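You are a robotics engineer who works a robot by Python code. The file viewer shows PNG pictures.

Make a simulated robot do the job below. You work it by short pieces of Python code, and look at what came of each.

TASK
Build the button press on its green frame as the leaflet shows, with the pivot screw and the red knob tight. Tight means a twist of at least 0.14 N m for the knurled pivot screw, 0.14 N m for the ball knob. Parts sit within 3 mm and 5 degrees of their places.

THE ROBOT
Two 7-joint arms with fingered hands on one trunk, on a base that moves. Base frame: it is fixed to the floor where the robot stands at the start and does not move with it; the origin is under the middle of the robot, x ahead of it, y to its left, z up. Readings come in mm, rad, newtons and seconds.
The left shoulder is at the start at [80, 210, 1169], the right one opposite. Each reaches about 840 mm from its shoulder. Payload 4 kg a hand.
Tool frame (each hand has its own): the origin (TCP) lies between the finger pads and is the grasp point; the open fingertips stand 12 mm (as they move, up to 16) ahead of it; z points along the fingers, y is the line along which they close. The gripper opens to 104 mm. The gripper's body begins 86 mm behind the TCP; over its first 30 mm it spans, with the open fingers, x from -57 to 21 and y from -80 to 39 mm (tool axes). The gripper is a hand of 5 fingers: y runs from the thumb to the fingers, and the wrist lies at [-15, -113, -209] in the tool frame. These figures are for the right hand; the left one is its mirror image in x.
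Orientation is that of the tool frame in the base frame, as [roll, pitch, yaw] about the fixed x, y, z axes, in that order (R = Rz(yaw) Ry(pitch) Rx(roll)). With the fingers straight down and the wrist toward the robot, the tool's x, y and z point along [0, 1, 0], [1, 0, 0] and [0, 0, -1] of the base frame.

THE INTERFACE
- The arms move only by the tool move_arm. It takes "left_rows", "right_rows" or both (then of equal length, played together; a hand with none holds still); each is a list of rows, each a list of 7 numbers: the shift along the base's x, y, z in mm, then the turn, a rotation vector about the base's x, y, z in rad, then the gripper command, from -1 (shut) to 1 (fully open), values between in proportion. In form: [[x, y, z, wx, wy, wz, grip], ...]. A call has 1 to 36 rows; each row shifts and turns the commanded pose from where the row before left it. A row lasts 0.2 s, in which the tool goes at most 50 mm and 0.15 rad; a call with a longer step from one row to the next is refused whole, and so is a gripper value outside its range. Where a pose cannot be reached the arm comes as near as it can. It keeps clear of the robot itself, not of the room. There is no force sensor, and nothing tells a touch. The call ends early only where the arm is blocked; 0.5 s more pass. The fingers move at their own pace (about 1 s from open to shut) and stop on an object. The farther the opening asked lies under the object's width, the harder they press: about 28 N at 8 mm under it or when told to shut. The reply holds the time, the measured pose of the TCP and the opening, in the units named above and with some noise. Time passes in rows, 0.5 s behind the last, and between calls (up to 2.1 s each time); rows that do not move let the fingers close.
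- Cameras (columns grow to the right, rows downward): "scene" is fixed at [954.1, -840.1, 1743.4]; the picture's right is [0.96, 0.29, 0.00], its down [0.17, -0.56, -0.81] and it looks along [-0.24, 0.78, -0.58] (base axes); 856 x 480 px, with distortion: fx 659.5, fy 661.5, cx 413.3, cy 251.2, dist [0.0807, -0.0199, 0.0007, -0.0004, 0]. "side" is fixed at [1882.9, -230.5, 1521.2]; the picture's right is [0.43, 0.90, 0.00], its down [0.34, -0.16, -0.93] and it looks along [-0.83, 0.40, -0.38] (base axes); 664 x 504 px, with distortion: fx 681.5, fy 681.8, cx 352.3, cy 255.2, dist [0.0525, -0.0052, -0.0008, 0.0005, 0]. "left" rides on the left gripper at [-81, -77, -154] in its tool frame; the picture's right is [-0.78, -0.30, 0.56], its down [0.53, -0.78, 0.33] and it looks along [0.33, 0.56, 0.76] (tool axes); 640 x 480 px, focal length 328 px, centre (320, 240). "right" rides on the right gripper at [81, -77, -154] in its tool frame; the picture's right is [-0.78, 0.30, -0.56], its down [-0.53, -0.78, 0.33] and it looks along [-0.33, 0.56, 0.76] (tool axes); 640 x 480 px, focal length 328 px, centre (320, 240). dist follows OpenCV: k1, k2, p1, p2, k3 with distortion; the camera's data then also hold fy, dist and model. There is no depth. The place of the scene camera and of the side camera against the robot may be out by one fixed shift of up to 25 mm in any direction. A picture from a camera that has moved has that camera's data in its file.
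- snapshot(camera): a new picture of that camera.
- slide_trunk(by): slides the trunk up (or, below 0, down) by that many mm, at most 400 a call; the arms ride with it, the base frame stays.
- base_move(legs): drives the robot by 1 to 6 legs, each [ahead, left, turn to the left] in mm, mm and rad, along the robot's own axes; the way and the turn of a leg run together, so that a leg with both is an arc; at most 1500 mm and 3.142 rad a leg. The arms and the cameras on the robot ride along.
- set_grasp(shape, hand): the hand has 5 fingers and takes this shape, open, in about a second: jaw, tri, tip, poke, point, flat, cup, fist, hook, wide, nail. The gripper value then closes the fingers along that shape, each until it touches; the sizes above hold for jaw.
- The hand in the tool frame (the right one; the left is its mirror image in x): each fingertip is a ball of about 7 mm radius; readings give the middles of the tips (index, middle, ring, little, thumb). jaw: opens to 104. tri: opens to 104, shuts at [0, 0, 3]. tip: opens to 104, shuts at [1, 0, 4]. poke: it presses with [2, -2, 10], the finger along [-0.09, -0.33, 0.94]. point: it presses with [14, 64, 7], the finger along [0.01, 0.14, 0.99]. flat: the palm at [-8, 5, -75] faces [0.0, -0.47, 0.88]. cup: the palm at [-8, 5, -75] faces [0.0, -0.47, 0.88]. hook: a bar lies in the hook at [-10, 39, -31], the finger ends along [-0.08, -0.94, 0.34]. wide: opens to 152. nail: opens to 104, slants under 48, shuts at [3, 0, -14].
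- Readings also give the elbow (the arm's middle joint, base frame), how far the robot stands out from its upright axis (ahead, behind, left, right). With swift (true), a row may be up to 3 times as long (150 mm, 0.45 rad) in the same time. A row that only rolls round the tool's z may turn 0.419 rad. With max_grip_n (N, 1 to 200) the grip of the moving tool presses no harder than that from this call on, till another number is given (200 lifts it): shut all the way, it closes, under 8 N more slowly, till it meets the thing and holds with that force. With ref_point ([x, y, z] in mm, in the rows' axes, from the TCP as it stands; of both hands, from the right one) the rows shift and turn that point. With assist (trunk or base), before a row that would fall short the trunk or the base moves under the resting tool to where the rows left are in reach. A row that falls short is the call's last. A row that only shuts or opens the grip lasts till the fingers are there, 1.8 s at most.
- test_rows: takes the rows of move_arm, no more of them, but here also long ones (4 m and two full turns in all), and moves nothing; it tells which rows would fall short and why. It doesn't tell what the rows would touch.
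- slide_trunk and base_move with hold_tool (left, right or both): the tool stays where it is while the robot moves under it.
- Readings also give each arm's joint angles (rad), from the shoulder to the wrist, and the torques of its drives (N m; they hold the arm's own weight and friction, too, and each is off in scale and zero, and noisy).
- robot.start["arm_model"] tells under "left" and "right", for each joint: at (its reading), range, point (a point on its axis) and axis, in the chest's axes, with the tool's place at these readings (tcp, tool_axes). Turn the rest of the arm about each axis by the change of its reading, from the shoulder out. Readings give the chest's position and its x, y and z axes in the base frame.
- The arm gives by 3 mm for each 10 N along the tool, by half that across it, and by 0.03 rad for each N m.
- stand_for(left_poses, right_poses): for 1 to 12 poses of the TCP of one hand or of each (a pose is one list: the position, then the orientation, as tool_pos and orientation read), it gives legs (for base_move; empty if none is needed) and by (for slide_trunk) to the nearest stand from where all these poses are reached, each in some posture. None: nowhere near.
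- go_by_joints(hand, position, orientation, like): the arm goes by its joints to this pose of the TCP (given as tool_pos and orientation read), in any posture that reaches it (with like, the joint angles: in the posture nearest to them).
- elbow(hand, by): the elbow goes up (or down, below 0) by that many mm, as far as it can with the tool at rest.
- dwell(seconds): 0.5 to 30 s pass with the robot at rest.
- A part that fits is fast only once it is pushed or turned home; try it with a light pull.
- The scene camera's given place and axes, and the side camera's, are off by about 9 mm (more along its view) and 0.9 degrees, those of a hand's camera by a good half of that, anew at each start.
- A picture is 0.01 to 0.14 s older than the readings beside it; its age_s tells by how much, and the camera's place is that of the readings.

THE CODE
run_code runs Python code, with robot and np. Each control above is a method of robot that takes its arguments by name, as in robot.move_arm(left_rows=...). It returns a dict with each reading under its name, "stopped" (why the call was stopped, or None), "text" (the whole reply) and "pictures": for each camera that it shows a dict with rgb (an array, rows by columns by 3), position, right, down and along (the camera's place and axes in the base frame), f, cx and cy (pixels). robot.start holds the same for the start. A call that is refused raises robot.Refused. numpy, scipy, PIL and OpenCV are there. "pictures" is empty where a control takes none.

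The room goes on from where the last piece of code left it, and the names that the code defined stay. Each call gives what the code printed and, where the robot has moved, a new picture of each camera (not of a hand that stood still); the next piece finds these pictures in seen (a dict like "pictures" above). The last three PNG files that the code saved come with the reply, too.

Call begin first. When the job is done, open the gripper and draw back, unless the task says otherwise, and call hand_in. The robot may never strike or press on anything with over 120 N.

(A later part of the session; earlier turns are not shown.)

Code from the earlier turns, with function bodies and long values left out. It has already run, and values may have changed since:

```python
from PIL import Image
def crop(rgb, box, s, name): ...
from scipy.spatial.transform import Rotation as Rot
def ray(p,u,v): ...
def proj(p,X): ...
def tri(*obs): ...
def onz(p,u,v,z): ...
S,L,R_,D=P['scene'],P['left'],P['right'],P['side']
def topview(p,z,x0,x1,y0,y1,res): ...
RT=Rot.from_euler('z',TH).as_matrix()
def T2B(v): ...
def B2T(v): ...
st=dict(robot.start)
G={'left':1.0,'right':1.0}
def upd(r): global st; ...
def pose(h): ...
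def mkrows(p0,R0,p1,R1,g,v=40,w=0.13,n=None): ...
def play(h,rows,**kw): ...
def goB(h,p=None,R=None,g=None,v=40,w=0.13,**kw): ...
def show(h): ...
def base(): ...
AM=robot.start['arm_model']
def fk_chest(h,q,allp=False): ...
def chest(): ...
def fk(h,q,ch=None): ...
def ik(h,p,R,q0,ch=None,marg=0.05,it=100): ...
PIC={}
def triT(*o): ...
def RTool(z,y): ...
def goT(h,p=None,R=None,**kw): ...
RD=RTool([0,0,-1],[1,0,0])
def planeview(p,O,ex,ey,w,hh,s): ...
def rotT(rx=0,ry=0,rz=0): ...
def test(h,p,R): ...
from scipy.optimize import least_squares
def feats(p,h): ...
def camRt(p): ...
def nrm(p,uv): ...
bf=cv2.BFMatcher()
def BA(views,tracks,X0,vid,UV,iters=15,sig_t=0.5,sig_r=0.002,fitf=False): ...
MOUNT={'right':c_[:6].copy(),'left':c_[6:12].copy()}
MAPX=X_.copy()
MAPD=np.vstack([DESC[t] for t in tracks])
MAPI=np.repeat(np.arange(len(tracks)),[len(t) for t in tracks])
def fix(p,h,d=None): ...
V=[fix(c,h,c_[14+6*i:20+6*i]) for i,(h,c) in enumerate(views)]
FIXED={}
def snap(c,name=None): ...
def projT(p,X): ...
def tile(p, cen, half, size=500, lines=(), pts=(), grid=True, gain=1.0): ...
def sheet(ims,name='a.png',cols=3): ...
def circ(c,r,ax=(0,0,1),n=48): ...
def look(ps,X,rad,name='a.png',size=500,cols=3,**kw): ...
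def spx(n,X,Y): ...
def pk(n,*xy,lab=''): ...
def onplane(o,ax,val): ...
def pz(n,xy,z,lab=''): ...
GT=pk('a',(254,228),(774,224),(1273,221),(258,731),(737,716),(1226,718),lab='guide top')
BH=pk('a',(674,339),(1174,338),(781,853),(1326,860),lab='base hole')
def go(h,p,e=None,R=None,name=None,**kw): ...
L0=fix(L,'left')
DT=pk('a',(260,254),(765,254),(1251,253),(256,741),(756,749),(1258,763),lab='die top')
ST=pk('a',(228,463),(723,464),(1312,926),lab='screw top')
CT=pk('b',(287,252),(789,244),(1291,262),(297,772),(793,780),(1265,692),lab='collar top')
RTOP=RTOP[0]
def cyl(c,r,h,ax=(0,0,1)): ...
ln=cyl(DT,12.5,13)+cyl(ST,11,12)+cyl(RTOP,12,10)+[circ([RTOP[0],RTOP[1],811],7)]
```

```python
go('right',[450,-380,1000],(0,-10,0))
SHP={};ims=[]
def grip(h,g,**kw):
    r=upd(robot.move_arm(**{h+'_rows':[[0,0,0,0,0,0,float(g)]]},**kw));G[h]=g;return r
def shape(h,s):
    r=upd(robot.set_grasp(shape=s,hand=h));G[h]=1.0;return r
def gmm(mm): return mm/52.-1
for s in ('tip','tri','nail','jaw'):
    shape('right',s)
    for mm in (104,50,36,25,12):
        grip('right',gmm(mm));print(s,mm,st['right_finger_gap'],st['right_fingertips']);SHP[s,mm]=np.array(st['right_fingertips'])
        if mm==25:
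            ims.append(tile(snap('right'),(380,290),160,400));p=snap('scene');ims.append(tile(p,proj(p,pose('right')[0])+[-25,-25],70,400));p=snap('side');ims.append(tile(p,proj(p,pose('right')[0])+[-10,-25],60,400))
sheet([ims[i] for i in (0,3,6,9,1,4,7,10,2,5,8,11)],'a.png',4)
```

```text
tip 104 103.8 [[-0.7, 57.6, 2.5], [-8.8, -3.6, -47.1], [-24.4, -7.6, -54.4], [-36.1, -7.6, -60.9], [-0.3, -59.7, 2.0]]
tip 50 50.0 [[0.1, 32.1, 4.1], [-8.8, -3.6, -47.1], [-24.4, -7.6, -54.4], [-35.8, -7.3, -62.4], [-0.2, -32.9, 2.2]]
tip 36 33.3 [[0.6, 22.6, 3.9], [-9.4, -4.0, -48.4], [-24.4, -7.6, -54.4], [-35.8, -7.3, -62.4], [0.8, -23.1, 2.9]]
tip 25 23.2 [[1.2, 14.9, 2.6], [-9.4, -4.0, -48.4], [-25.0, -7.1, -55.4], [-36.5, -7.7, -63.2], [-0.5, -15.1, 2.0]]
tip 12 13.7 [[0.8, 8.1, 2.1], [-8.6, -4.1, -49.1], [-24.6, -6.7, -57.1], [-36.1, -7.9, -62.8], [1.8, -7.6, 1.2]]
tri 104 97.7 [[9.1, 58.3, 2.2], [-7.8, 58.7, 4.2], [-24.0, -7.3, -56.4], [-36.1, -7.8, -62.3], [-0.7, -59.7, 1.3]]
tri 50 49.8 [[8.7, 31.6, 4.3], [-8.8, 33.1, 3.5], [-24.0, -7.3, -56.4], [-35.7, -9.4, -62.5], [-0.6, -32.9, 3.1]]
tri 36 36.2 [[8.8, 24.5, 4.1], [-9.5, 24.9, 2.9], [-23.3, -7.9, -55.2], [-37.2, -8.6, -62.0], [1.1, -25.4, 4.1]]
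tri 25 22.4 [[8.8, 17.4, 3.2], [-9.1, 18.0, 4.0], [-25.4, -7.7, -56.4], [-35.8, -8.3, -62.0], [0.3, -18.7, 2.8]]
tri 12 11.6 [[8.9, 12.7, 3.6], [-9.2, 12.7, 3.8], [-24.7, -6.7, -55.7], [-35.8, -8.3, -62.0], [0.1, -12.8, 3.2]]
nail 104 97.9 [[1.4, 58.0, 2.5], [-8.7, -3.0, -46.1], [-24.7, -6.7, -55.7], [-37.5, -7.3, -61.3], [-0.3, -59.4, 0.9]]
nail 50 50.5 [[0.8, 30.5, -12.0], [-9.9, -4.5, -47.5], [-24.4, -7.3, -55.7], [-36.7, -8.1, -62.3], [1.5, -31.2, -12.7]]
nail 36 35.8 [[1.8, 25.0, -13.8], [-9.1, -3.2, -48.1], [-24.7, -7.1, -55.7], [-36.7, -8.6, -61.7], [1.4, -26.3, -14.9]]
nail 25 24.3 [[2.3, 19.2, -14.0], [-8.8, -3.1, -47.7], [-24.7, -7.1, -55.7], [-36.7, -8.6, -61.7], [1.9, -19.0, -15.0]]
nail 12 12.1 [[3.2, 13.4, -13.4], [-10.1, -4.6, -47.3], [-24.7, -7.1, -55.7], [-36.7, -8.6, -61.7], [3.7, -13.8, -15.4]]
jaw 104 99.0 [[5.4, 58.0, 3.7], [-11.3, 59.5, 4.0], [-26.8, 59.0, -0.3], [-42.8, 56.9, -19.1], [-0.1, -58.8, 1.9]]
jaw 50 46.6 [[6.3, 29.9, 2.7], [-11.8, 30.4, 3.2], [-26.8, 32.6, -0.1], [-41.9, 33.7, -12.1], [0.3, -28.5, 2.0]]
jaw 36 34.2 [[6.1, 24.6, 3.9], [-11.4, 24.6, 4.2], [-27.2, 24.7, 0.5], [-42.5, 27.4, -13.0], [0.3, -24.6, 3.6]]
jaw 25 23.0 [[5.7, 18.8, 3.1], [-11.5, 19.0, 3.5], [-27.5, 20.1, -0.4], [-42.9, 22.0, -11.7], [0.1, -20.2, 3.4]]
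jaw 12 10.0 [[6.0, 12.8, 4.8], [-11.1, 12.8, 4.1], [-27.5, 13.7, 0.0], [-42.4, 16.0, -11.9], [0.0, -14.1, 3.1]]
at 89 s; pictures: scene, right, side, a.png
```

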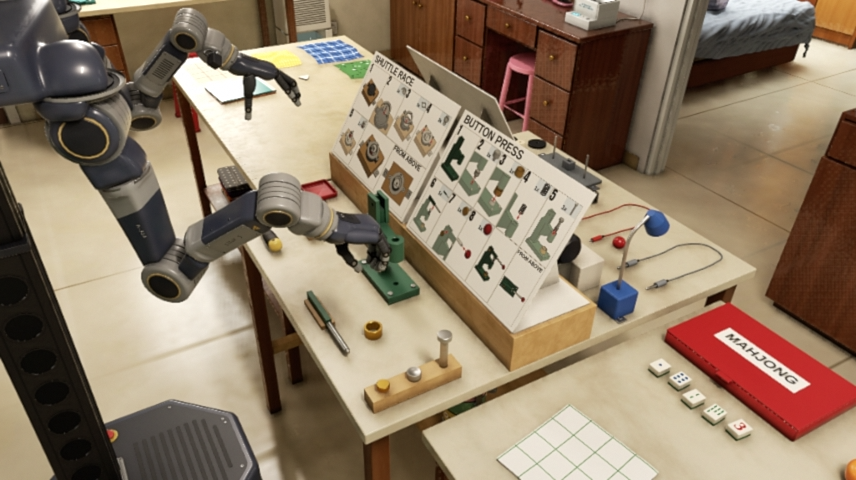

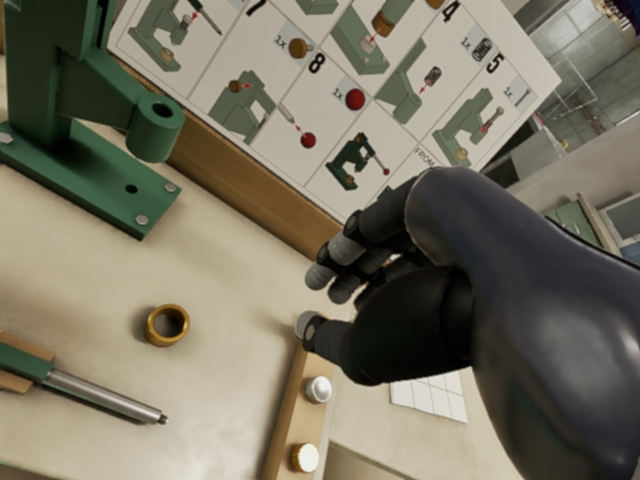

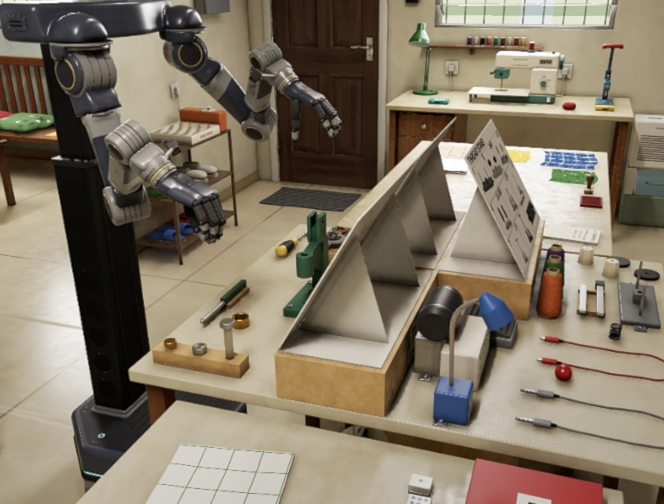

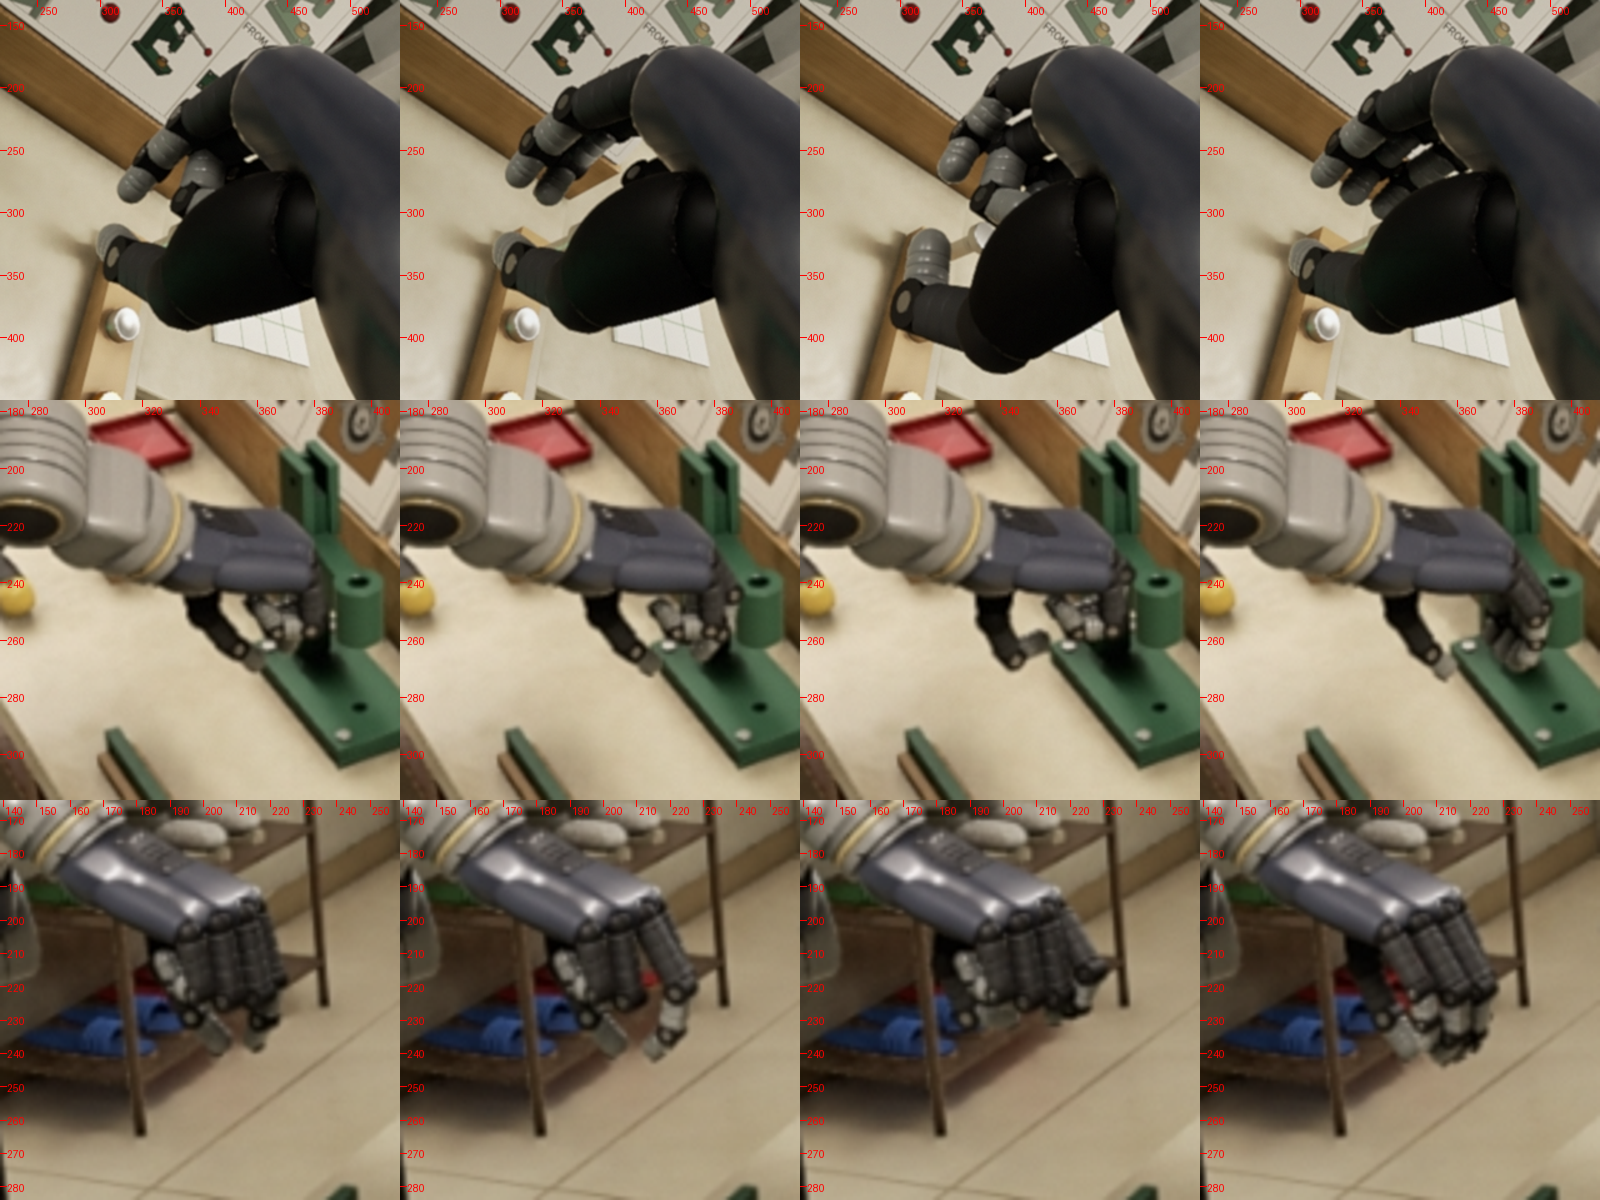

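```python
def chestAt(a,l,z,hd=0):
    return T2B([a,l,z]),RT@Rot.from_euler('z',np.radians(hd)).as_matrix()
def marg(h,q):
    rg=np.array(AM[h]['range']);return np.minimum(q-rg[:,0],rg[:,1]-q)
def chk(h,lst,ch=None,q0=None):
    q=np.array(st[h+'_joint angles']) if q0 is None else np.array(q0)
    for p,R in lst:
        q,e=ik(h,T2B(p),R,q,ch);pts=fk(h,q,ch)[2]
        print(np.round(p),'e',round(e,3),'q',q.round(2),'marg',marg(h,q).min().round(2),'elbow',B2T(pts[3]).round(),'wrist',B2T(pts[5]).round())
    return q
R40=rotT(40,0,0)@RD
lst=[([480,-508,880],R40),([480,-508,819],R40),([592,-330,840],R40),([592,-230,812],R40),([481,-336,795],R40)]
chk('right',lst);print();chk('right',lst,chestAt(0,-120,1200))
ln=cyl(GT,18.5,46)+[circ(BH,6.2),circ(GT,8.4)]
look([PIC['p5'],PIC['p6'],PIC['p4']],[592,-230,860],80,'a.png',lines=ln,gain=1.5)
```

```text
[ 480 -508  880] e 0.0 q [ 0.91  0.99  0.53  0.29  0.42 -1.52 -1.  ] marg 0.25 elbow [ 234. -396. 1111.] wrist [ 367. -654. 1031.]
[ 480 -508  819] e 0.051 q [ 0.97  0.99  0.54  0.08  0.41 -1.35 -1.12] marg 0.05 elbow [ 224. -404. 1110.] wrist [ 358. -639.  979.]
[ 592 -330  840] e 0.0 q [ 0.39  0.77  0.61  0.57  0.52 -1.28 -0.79] marg 0.53 elbow [ 266. -276. 1063.] wrist [ 479. -476.  991.]
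[ 592 -230  812] e 0.0 q [ 0.1   0.59  0.66  0.76  0.61 -1.15 -0.68] marg 0.73 elbow [ 235. -215. 1032.] wrist [ 479. -376.  963.]
[ 481 -336  795] e 0.0 q [ 0.37  0.47  0.71  0.89  0.6  -1.44 -0.9 ] marg 0.57 elbow [ 198. -244. 1016.] wrist [ 368. -482.  946.]

[ 480 -508  880] e 0.0 q [ 0.5   0.64  0.58  1.23  0.6  -1.84 -0.57] marg 0.16 elbow [ 229. -399.  950.] wrist [ 366. -654. 1031.]
[ 480 -508  819] e 0.0 q [ 0.51  0.59  0.58  1.09  0.6  -1.71 -0.7 ] marg 0.29 elbow [ 216. -395.  942.] wrist [ 367. -654.  970.]
[ 592 -330  840] e 0.0 q [ 0.04  0.56  0.52  1.18  0.59 -1.37 -0.31] marg 0.64 elbow [ 224. -326.  938.] wrist [ 478. -476.  991.]
[ 592 -230  812] e 0.0 q [-0.2   0.46  0.49  1.22  0.58 -1.14 -0.17] marg 0.86 elbow [ 191. -297.  924.] wrist [ 478. -376.  963.]
[ 481 -336  795] e 0.0 q [-0.03  0.2   0.61  1.48  0.77 -1.39 -0.38] marg 0.61 elbow [ 120. -317.  903.] wrist [ 368. -482.  946.]
at 89 s; pictures: a.png
```

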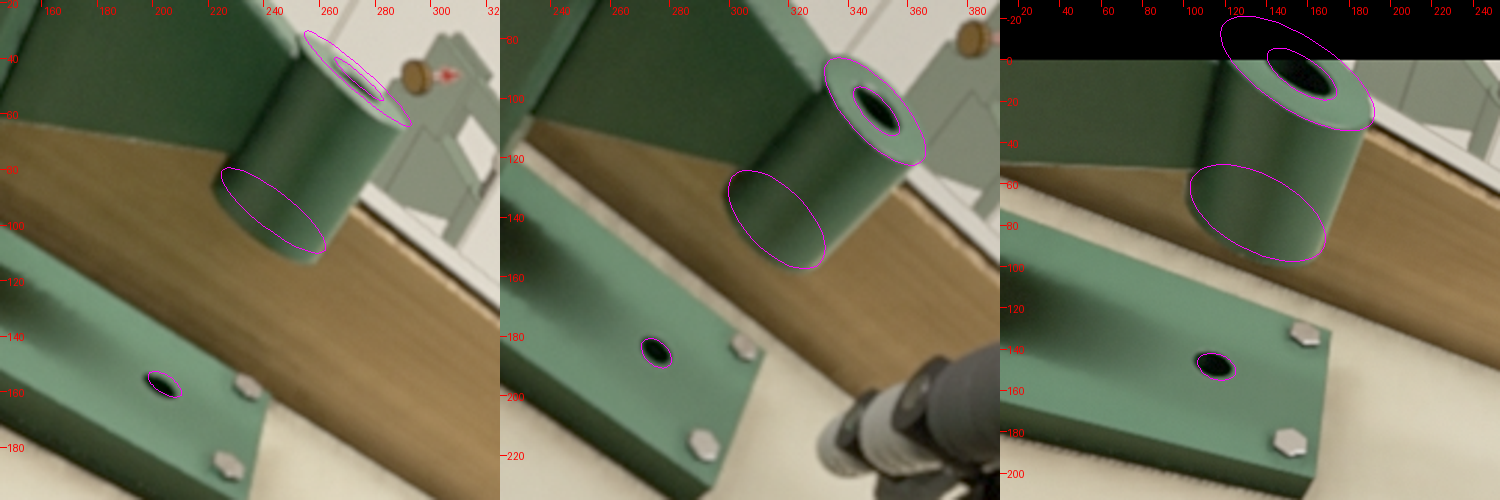

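```python
def snap(c,name=None,wait=0.5):
    if wait: upd(robot.dwell(seconds=wait))
    r=robot.snapshot(camera=c);upd(r);p=r['pictures'][c]
    if c in MOUNT: p=fix(p,c);p['tool']=pose(c);p['tips']=np.array(st[c+'_fingertips'])
    elif c in FIXED: p=dict(p);p.update(FIXED[c])
    if name:PIC[name]=p
    return p
def reloc(p,h,verbose=True,prior=(3,0.01)):
    uv,d=feats(p,h);m=bf.knnMatch(d,MAPD,k=6);a=[];b=[]
    for ms in m:
        o=[x for x in ms[1:] if MAPI[x.trainIdx]!=MAPI[ms[0].trainIdx]]
        if not o or ms[0].distance<0.75*o[0].distance:a.append(ms[0].queryIdx);b.append(MAPI[ms[0].trainIdx])
    X=MAPX[b];uv=uv[a];R,t=camRt(p)
    ok=(np.linalg.norm(proj(p,X)-uv,axis=1)<25)&((X-t)@R[:,2]>0);X=X[ok];uv=uv[ok]
    def mkp(x):
        Rn=Rot.from_rotvec(x[3:]).as_matrix()@R;q=dict(p);q.update(position=t+x[:3],right=Rn[:,0],down=Rn[:,1],along=Rn[:,2]);return q
    if len(X)<10:print('few matches',len(X));return p
    s=least_squares(lambda x:np.r_[(proj(mkp(x),X)-uv).ravel(),0.3*x[:3]/prior[0],0.3*x[3:]/prior[1]],np.zeros(6),loss='soft_l1',f_scale=0.5,x_scale=[1]*3+[.003]*3)
    s=least_squares(lambda x:np.r_[(proj(mkp(x),X)-uv).ravel(),0.3*x[:3]/prior[0],0.3*x[3:]/prior[1]],s.x,loss='cauchy',f_scale=0.5,x_scale=[1]*3+[.003]*3)
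    e=np.linalg.norm(proj(mkp(s.x),X)-uv,axis=1)
    if verbose:print('reloc n',len(X),'inl',(e<1).sum(),'dT',B2T(s.x[:3]).round(1),'dR',B2T(s.x[3:]).round(4))
    return mkp(s.x)
go('right',[460,-330,1080],(0,-10,0))
go('left',[470,200,1100],(0,-15,-15))
upd(robot.base_move(legs=[[0,-140,0]]));upd(robot.slide_trunk(by=-90));base()
shape('right','tip');show('right');show('left')
for h in('right','left'):reloc(snap(h),h)
```

```text
base T [  -2. -140.] hd -0.1 out [542.0, 270.0, 445.0, 391.0] chest z 1197.8
right T pos [ 460.8 -470.7  991.4] z [ 0.169 -0.004 -0.986] y [ 0.986 -0.001  0.169] gap 93.5 q [0.22, 0.478, 0.354, 2.082, 0.271, -1.819, -0.435]
left T pos [ 471.3   61.8 1009.7] z [ 0.251 -0.07  -0.965] y [ 0.933 -0.249  0.261] gap 104.0 q [1.065, 0.668, -1.012, 2.196, 0.646, -1.494, 0.197]
reloc n 81 inl 67 dT [1.3 0.1 0.8] dR [-0.0015  0.0016  0.0003]
reloc n 166 inl 141 dT [-1.5  0.   1. ] dR [ 0.0021  0.0002 -0.002 ]
at 97 s; pictures: scene, right, left, side
```

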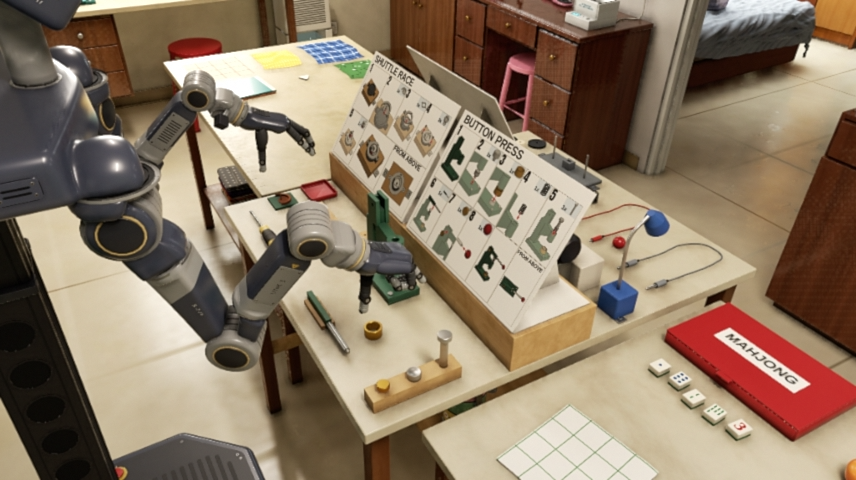

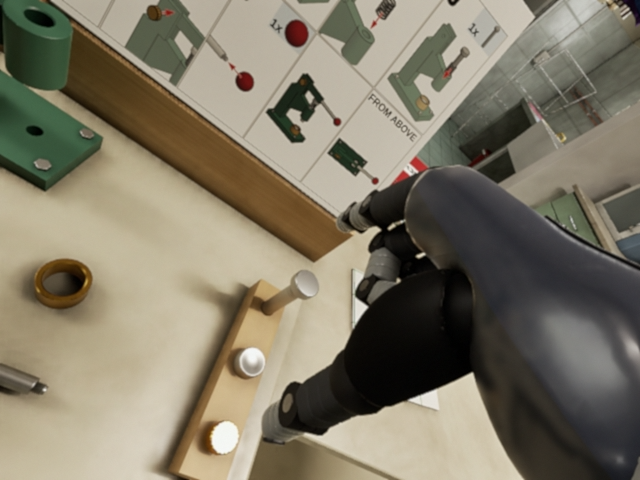

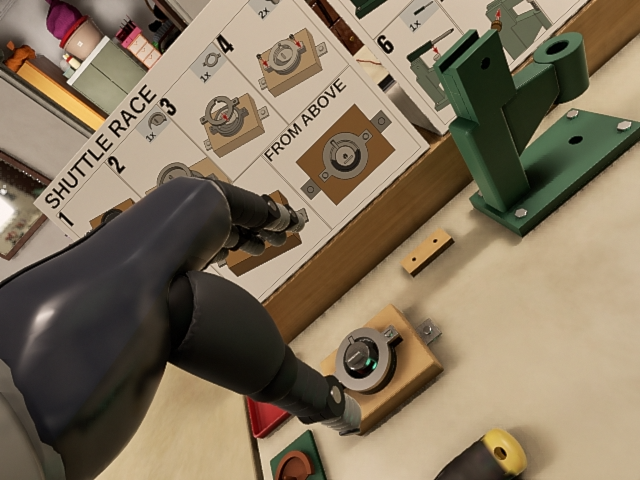

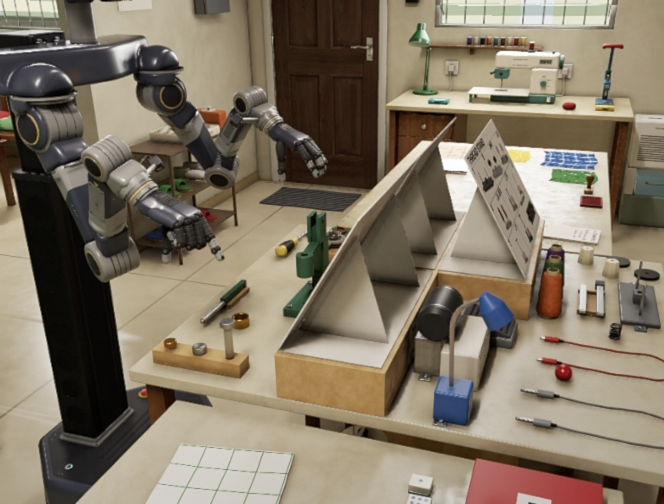

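```python
go('right',[470,-540,960],R=rotT(25,0,0)@RD,g=gmm(48))
go('right',[480,-540,880],R=R40);show('right')
ps=[]
for i in range(6):
    r=upd(robot.dwell(seconds=0.5));ps.append(np.r_[B2T(pose('right')[0]),st['right_orientation'],np.array(st['right_fingertips'])[[0,4]].ravel()])
print(np.array(ps).round(3))
ps=[]
for i in range(4):
    grip('right',G['right']);ps.append(np.r_[B2T(pose('right')[0]),st['right_orientation']])
print(np.array(ps).round(3))
p=snap('right','d1')
ln=cyl(DT,13.2,15)+cyl(ST,12,13)
look([p],DT,60,'a.png',size=800,lines=ln)
```

```text
right T pos [ 479.3 -538.6  879.7] z [ 0.001  0.637 -0.771] y [ 1. -0.  0.] gap 48.3 q [0.511, 0.667, 0.602, 1.215, 0.572, -1.866, -0.6]
[[ 479.35  -538.565  880.1      3.14    -0.687    2.386    0.5     31.8      3.9      0.     -32.3      3.1  ]
 [ 479.281 -538.492  880.1      3.14    -0.687    2.386    0.5     31.8      3.9      0.     -32.3      3.1  ]
 [ 479.281 -538.492  880.2      3.14    -0.687    2.386    0.5     31.8      3.9      0.     -32.3      3.1  ]
 [ 479.281 -538.492  880.2      3.14    -0.687    2.386    0.5     31.8      3.9      0.     -32.3      3.1  ]
 [ 479.281 -538.492  880.2      3.14    -0.687    2.386    0.5     31.8      3.9      0.     -32.3      3.1  ]
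 [ 479.281 -538.492  880.2      3.14    -0.687    2.386    0.5     31.8      3.9      0.     -32.3      3.1  ]]
[[ 479.281 -538.492  880.2      3.14    -0.687    2.386]
 [ 479.281 -538.492  880.2      3.14    -0.687    2.386]
 [ 479.281 -538.492  880.2      3.14    -0.687    2.386]
 [ 479.281 -538.492  880.2      3.14    -0.687    2.386]]
at 104 s; pictures: scene, right, side, a.png
```

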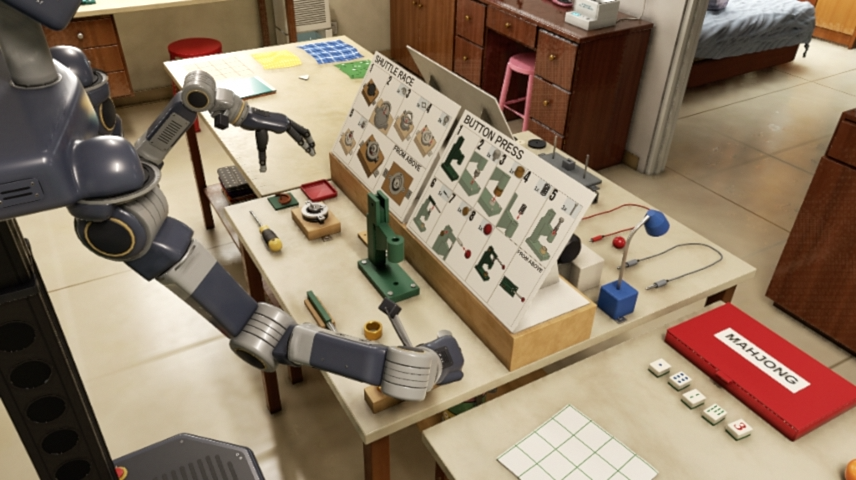

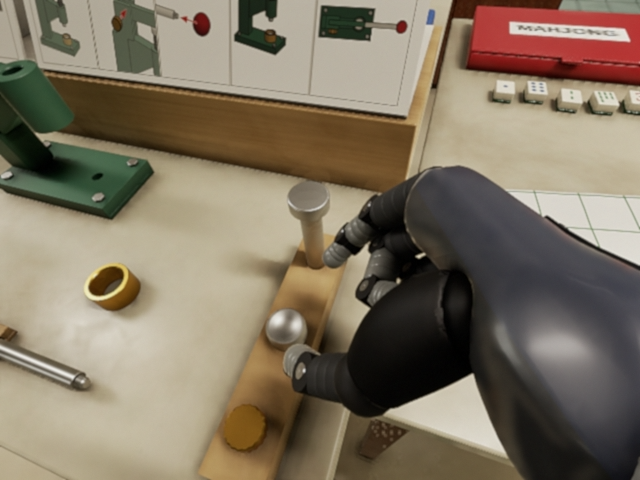

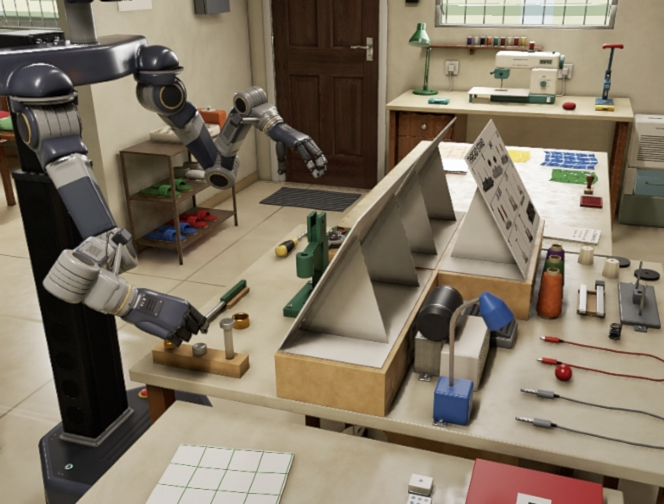

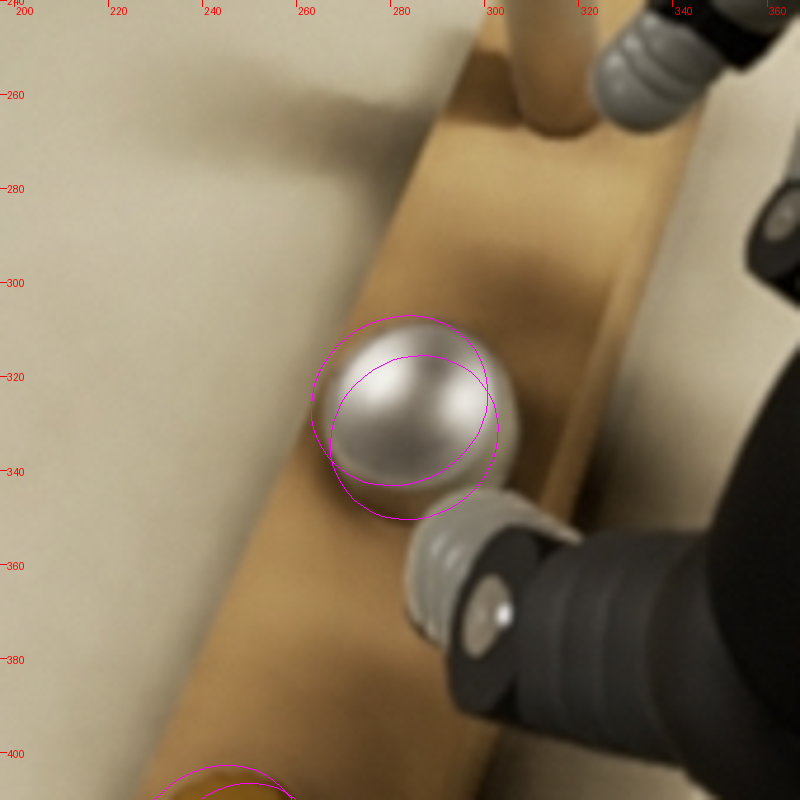

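```python
d1=reloc(PIC['d1'],'right')
for k in ('p1','p2','p3','p4','p5','p6'):PIC[k+'r']=reloc(PIC[k],'right')
go('right',[480,-522,850],R=R40);show('right')
d2=reloc(snap('right','d2'),'right')
p=PIC['d2'];Pt,Rt=p['tool'];tips=[B2T(Pt+Rt@t) for t in p['tips']]
ln=cyl(DT,13.2,15)+cyl(ST,12,13)+[circ(tips[i],7,B2T(T2B(tips[i])-p['position'])) for i in (0,4)]
look([d1,PIC['d1'],PIC['p1r'],d2,PIC['d2'],PIC['p2r']],DT,45,'a.png',lines=ln)
```

```text
reloc n 33 inl 21 dT [-2.2  2.7 -0.5] dR [-0.0014 -0.002  -0.0068]
few matches 4
few matches 0
few matches 6
reloc n 32 inl 26 dT [ 1.2 -0.5  2.5] dR [-0.0019  0.0094 -0.0033]
reloc n 64 inl 51 dT [-0.4 -1.8  1.5] dR [-0.0013  0.0002  0.0018]
reloc n 125 inl 99 dT [-1.5 -1.8 -1.3] dR [ 0.0002 -0.0023  0.0027]
right T pos [ 479.3 -522.8  850. ] z [-0.002  0.643 -0.765] y [ 1.    -0.001 -0.003] gap 48.3 q [0.473, 0.599, 0.611, 1.21, 0.592, -1.801, -0.623]
few matches 9
at 105 s; pictures: scene, right, side, a.png
```

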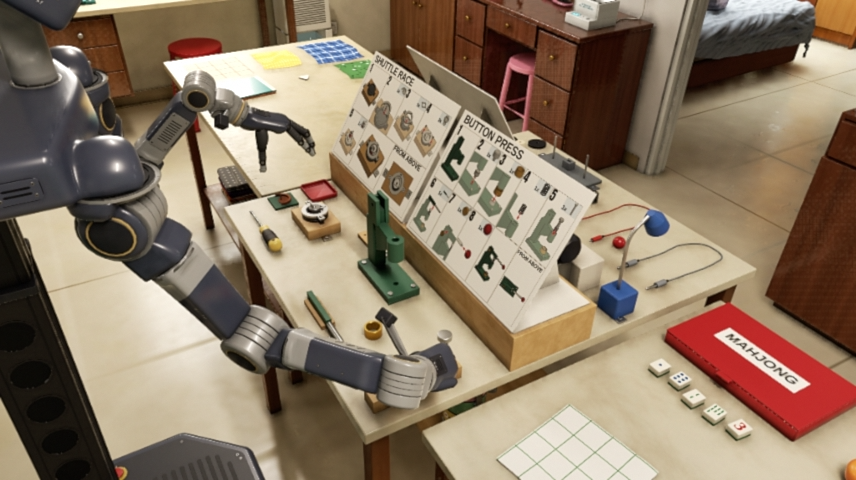

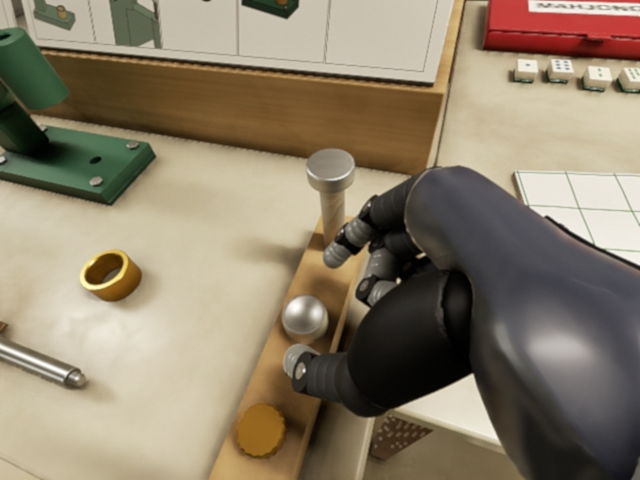

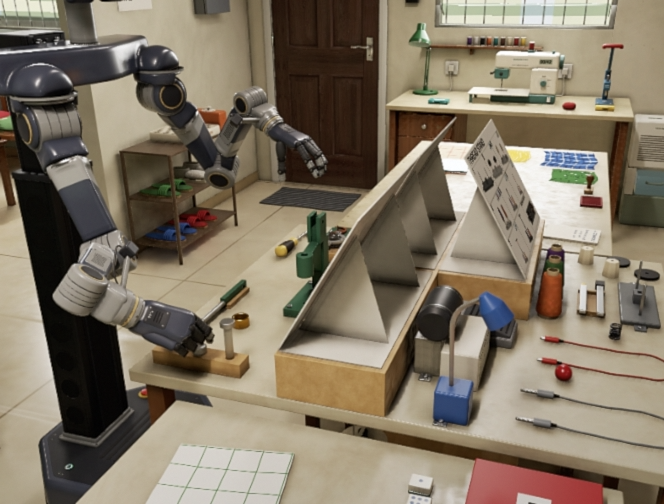

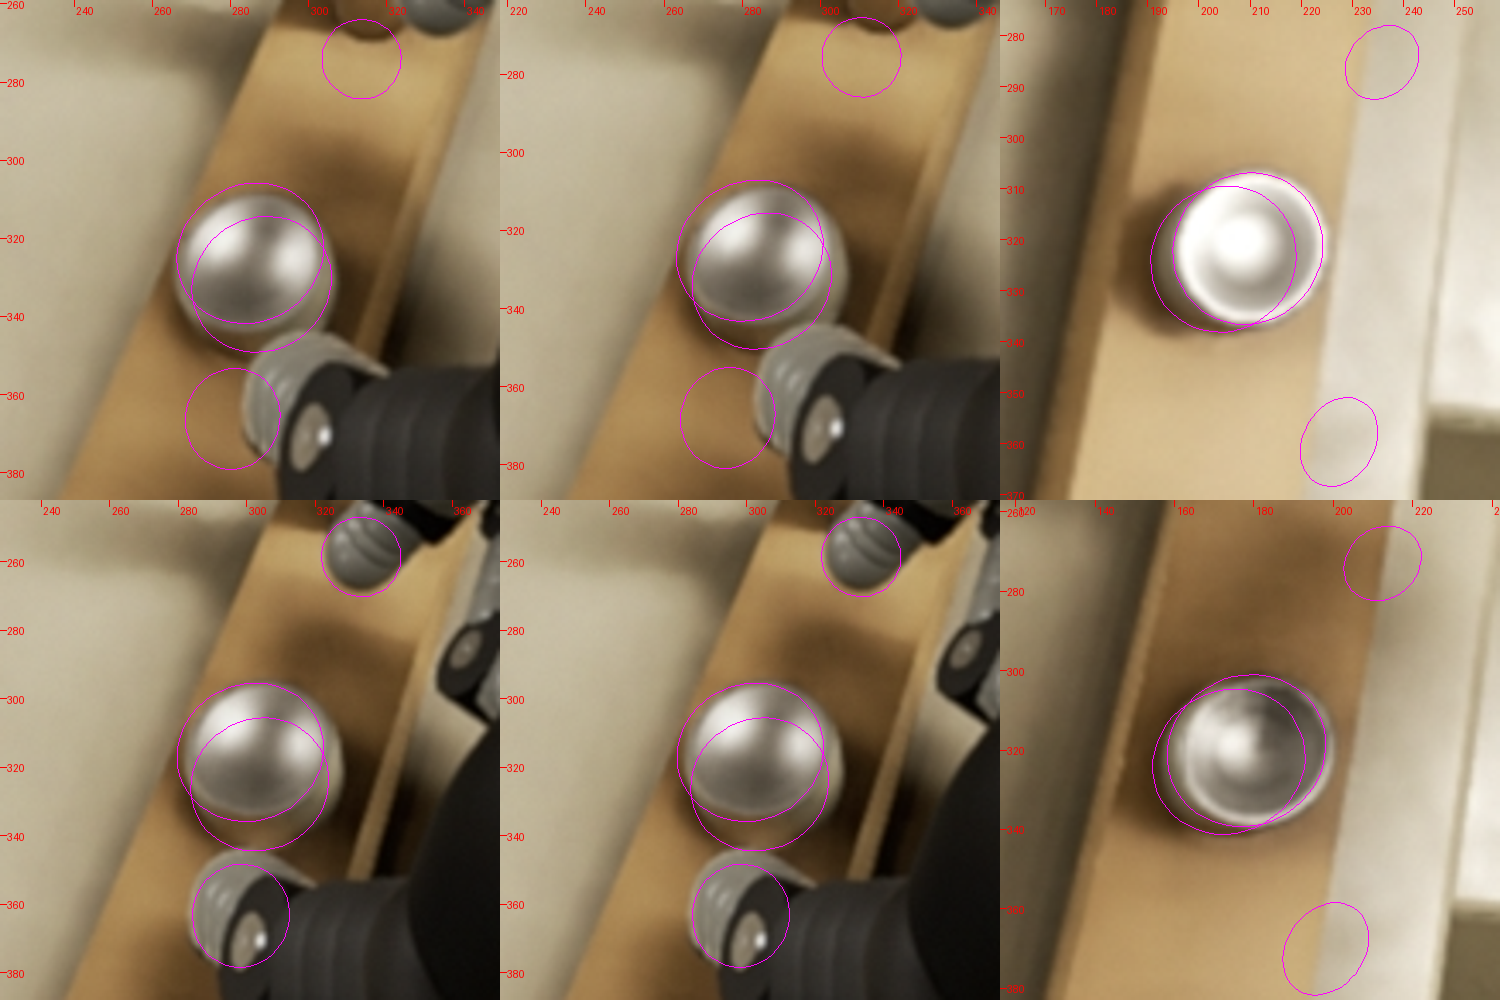

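```python
OFF=np.array([0.4,0,3.3])
def goP(h,p,R=None,off=OFF,**kw):
    if R is None:R=pose(h)[1]
    return goB(h,T2B(p)-R@off,R,**kw)
def ptT(h,off=OFF,p=None):
    P,R=p['tool'] if p else pose(h);return B2T(P+R@off)
def tipsT(h,p=None):
    P,R=p['tool'] if p else pose(h);t=p['tips'] if p else np.array(st[h+'_fingertips']);return (P+t@R.T)@RT
DT=np.array([479.9,-509.6,825.3])
goP('right',[479.9,-509.6,835],R40,v=15,g=gmm(42))
goP('right',[479.9,-509.6,819.5],R40,v=8)
p=snap('right','d3');print(ptT('right'),tipsT('right').round(1));s=snap('side',wait=0)
look([p],DT,45,'a.png',size=700,lines=cyl(DT,13.2,15),pts=tipsT('right')[[0,4]])
crop(s['rgb'],(150,290,270,380),8,'b.png')
```

```text
[ 479.96580044 -508.07169786  819.628865  ] [[ 507.7 -507.5  818.9]
 [ 476.2 -547.9  852.2]
 [ 473.3 -565.4  848.6]
 [ 471.4 -577.6  846.3]
 [ 450.4 -509.2  819.9]]
at 107 s; pictures: scene, right, side, a.png, b.png
```

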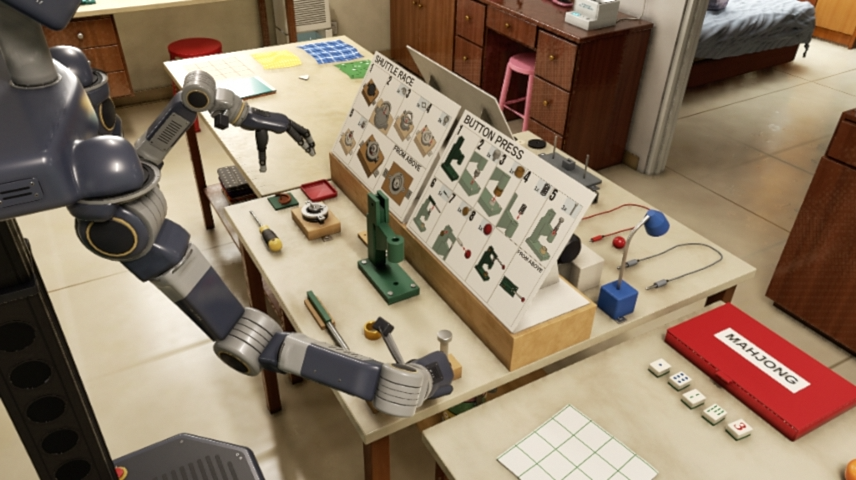

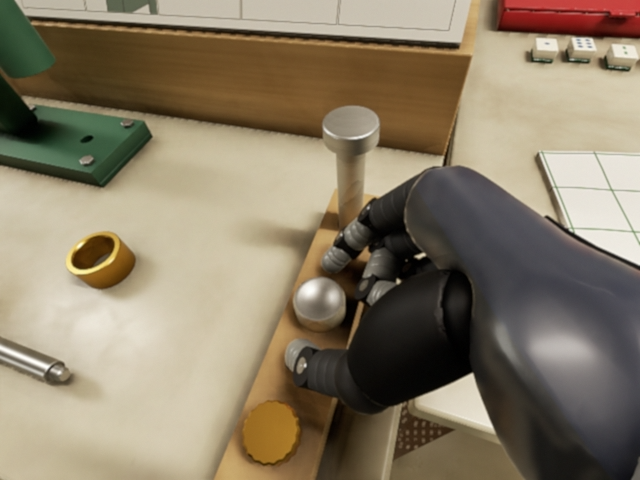

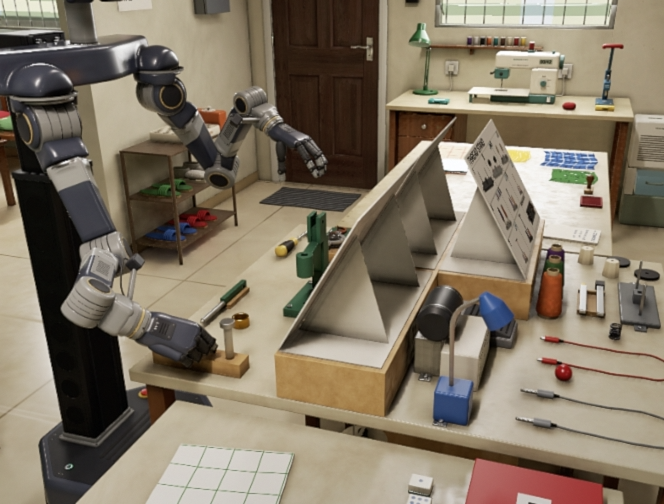

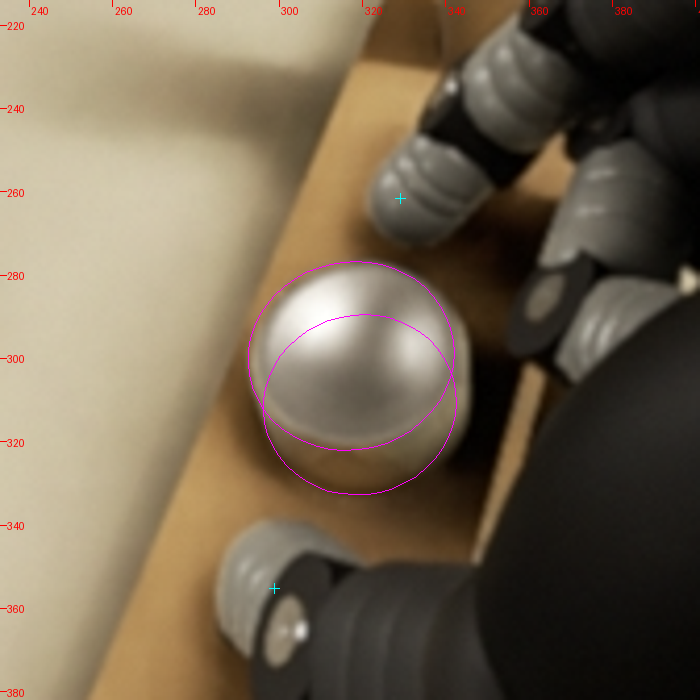

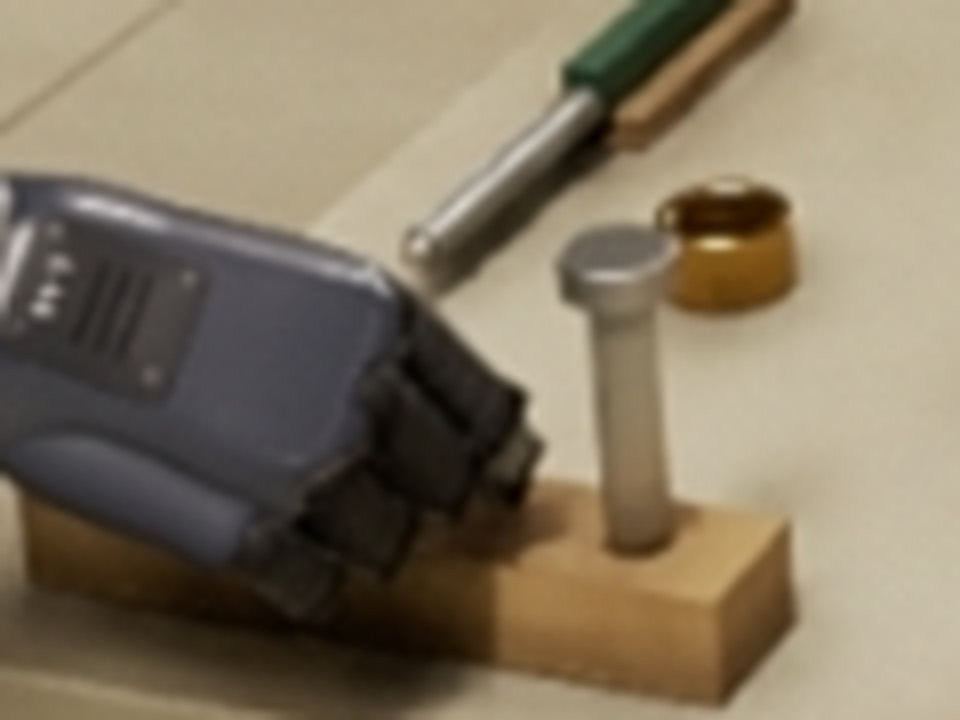

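```python
def rel(h,d=(0,0,0),rv=(0,0,0),g=None,n=None,v=10,**kw):
    d=T2B(d);rv=T2B(rv)
    if n is None:n=max(1,int(np.ceil(max(np.linalg.norm(d)/v,np.linalg.norm(rv)/0.12))))
    return play(h,[list(map(float,np.r_[d/n,rv/n,G[h] if g is None else g]))]*n,**kw)
rel('right',[0,-2.5,0]);print(ptT('right'))
grip('right',-1,max_grip_n=10);p=snap('right','d4');print(st['right_finger_gap'],ptT('right'),tipsT('right')[[0,4]].round(1))
rel('right',[0,0,8],v=3);p2=snap('right','d5');print(st['right_finger_gap'],ptT('right'),tipsT('right')[[0,4]].round(1))
sheet([tile(q,(318,305),50,600) for q in (PIC['d3'],p,p2)])
```

```text
[ 480.86547424 -510.93048666  820.12649544]
24.4 [ 480.85463664 -511.48914721  820.03372415] [[ 499.9 -512.1  819.9]
 [ 461.3 -510.8  820.2]]
23.6 [ 480.05682726 -509.76766524  827.63372415] [[ 499.1 -510.4  827.5]
 [ 461.  -509.6  828.1]]
at 110 s; pictures: scene, right, side, a.png
```

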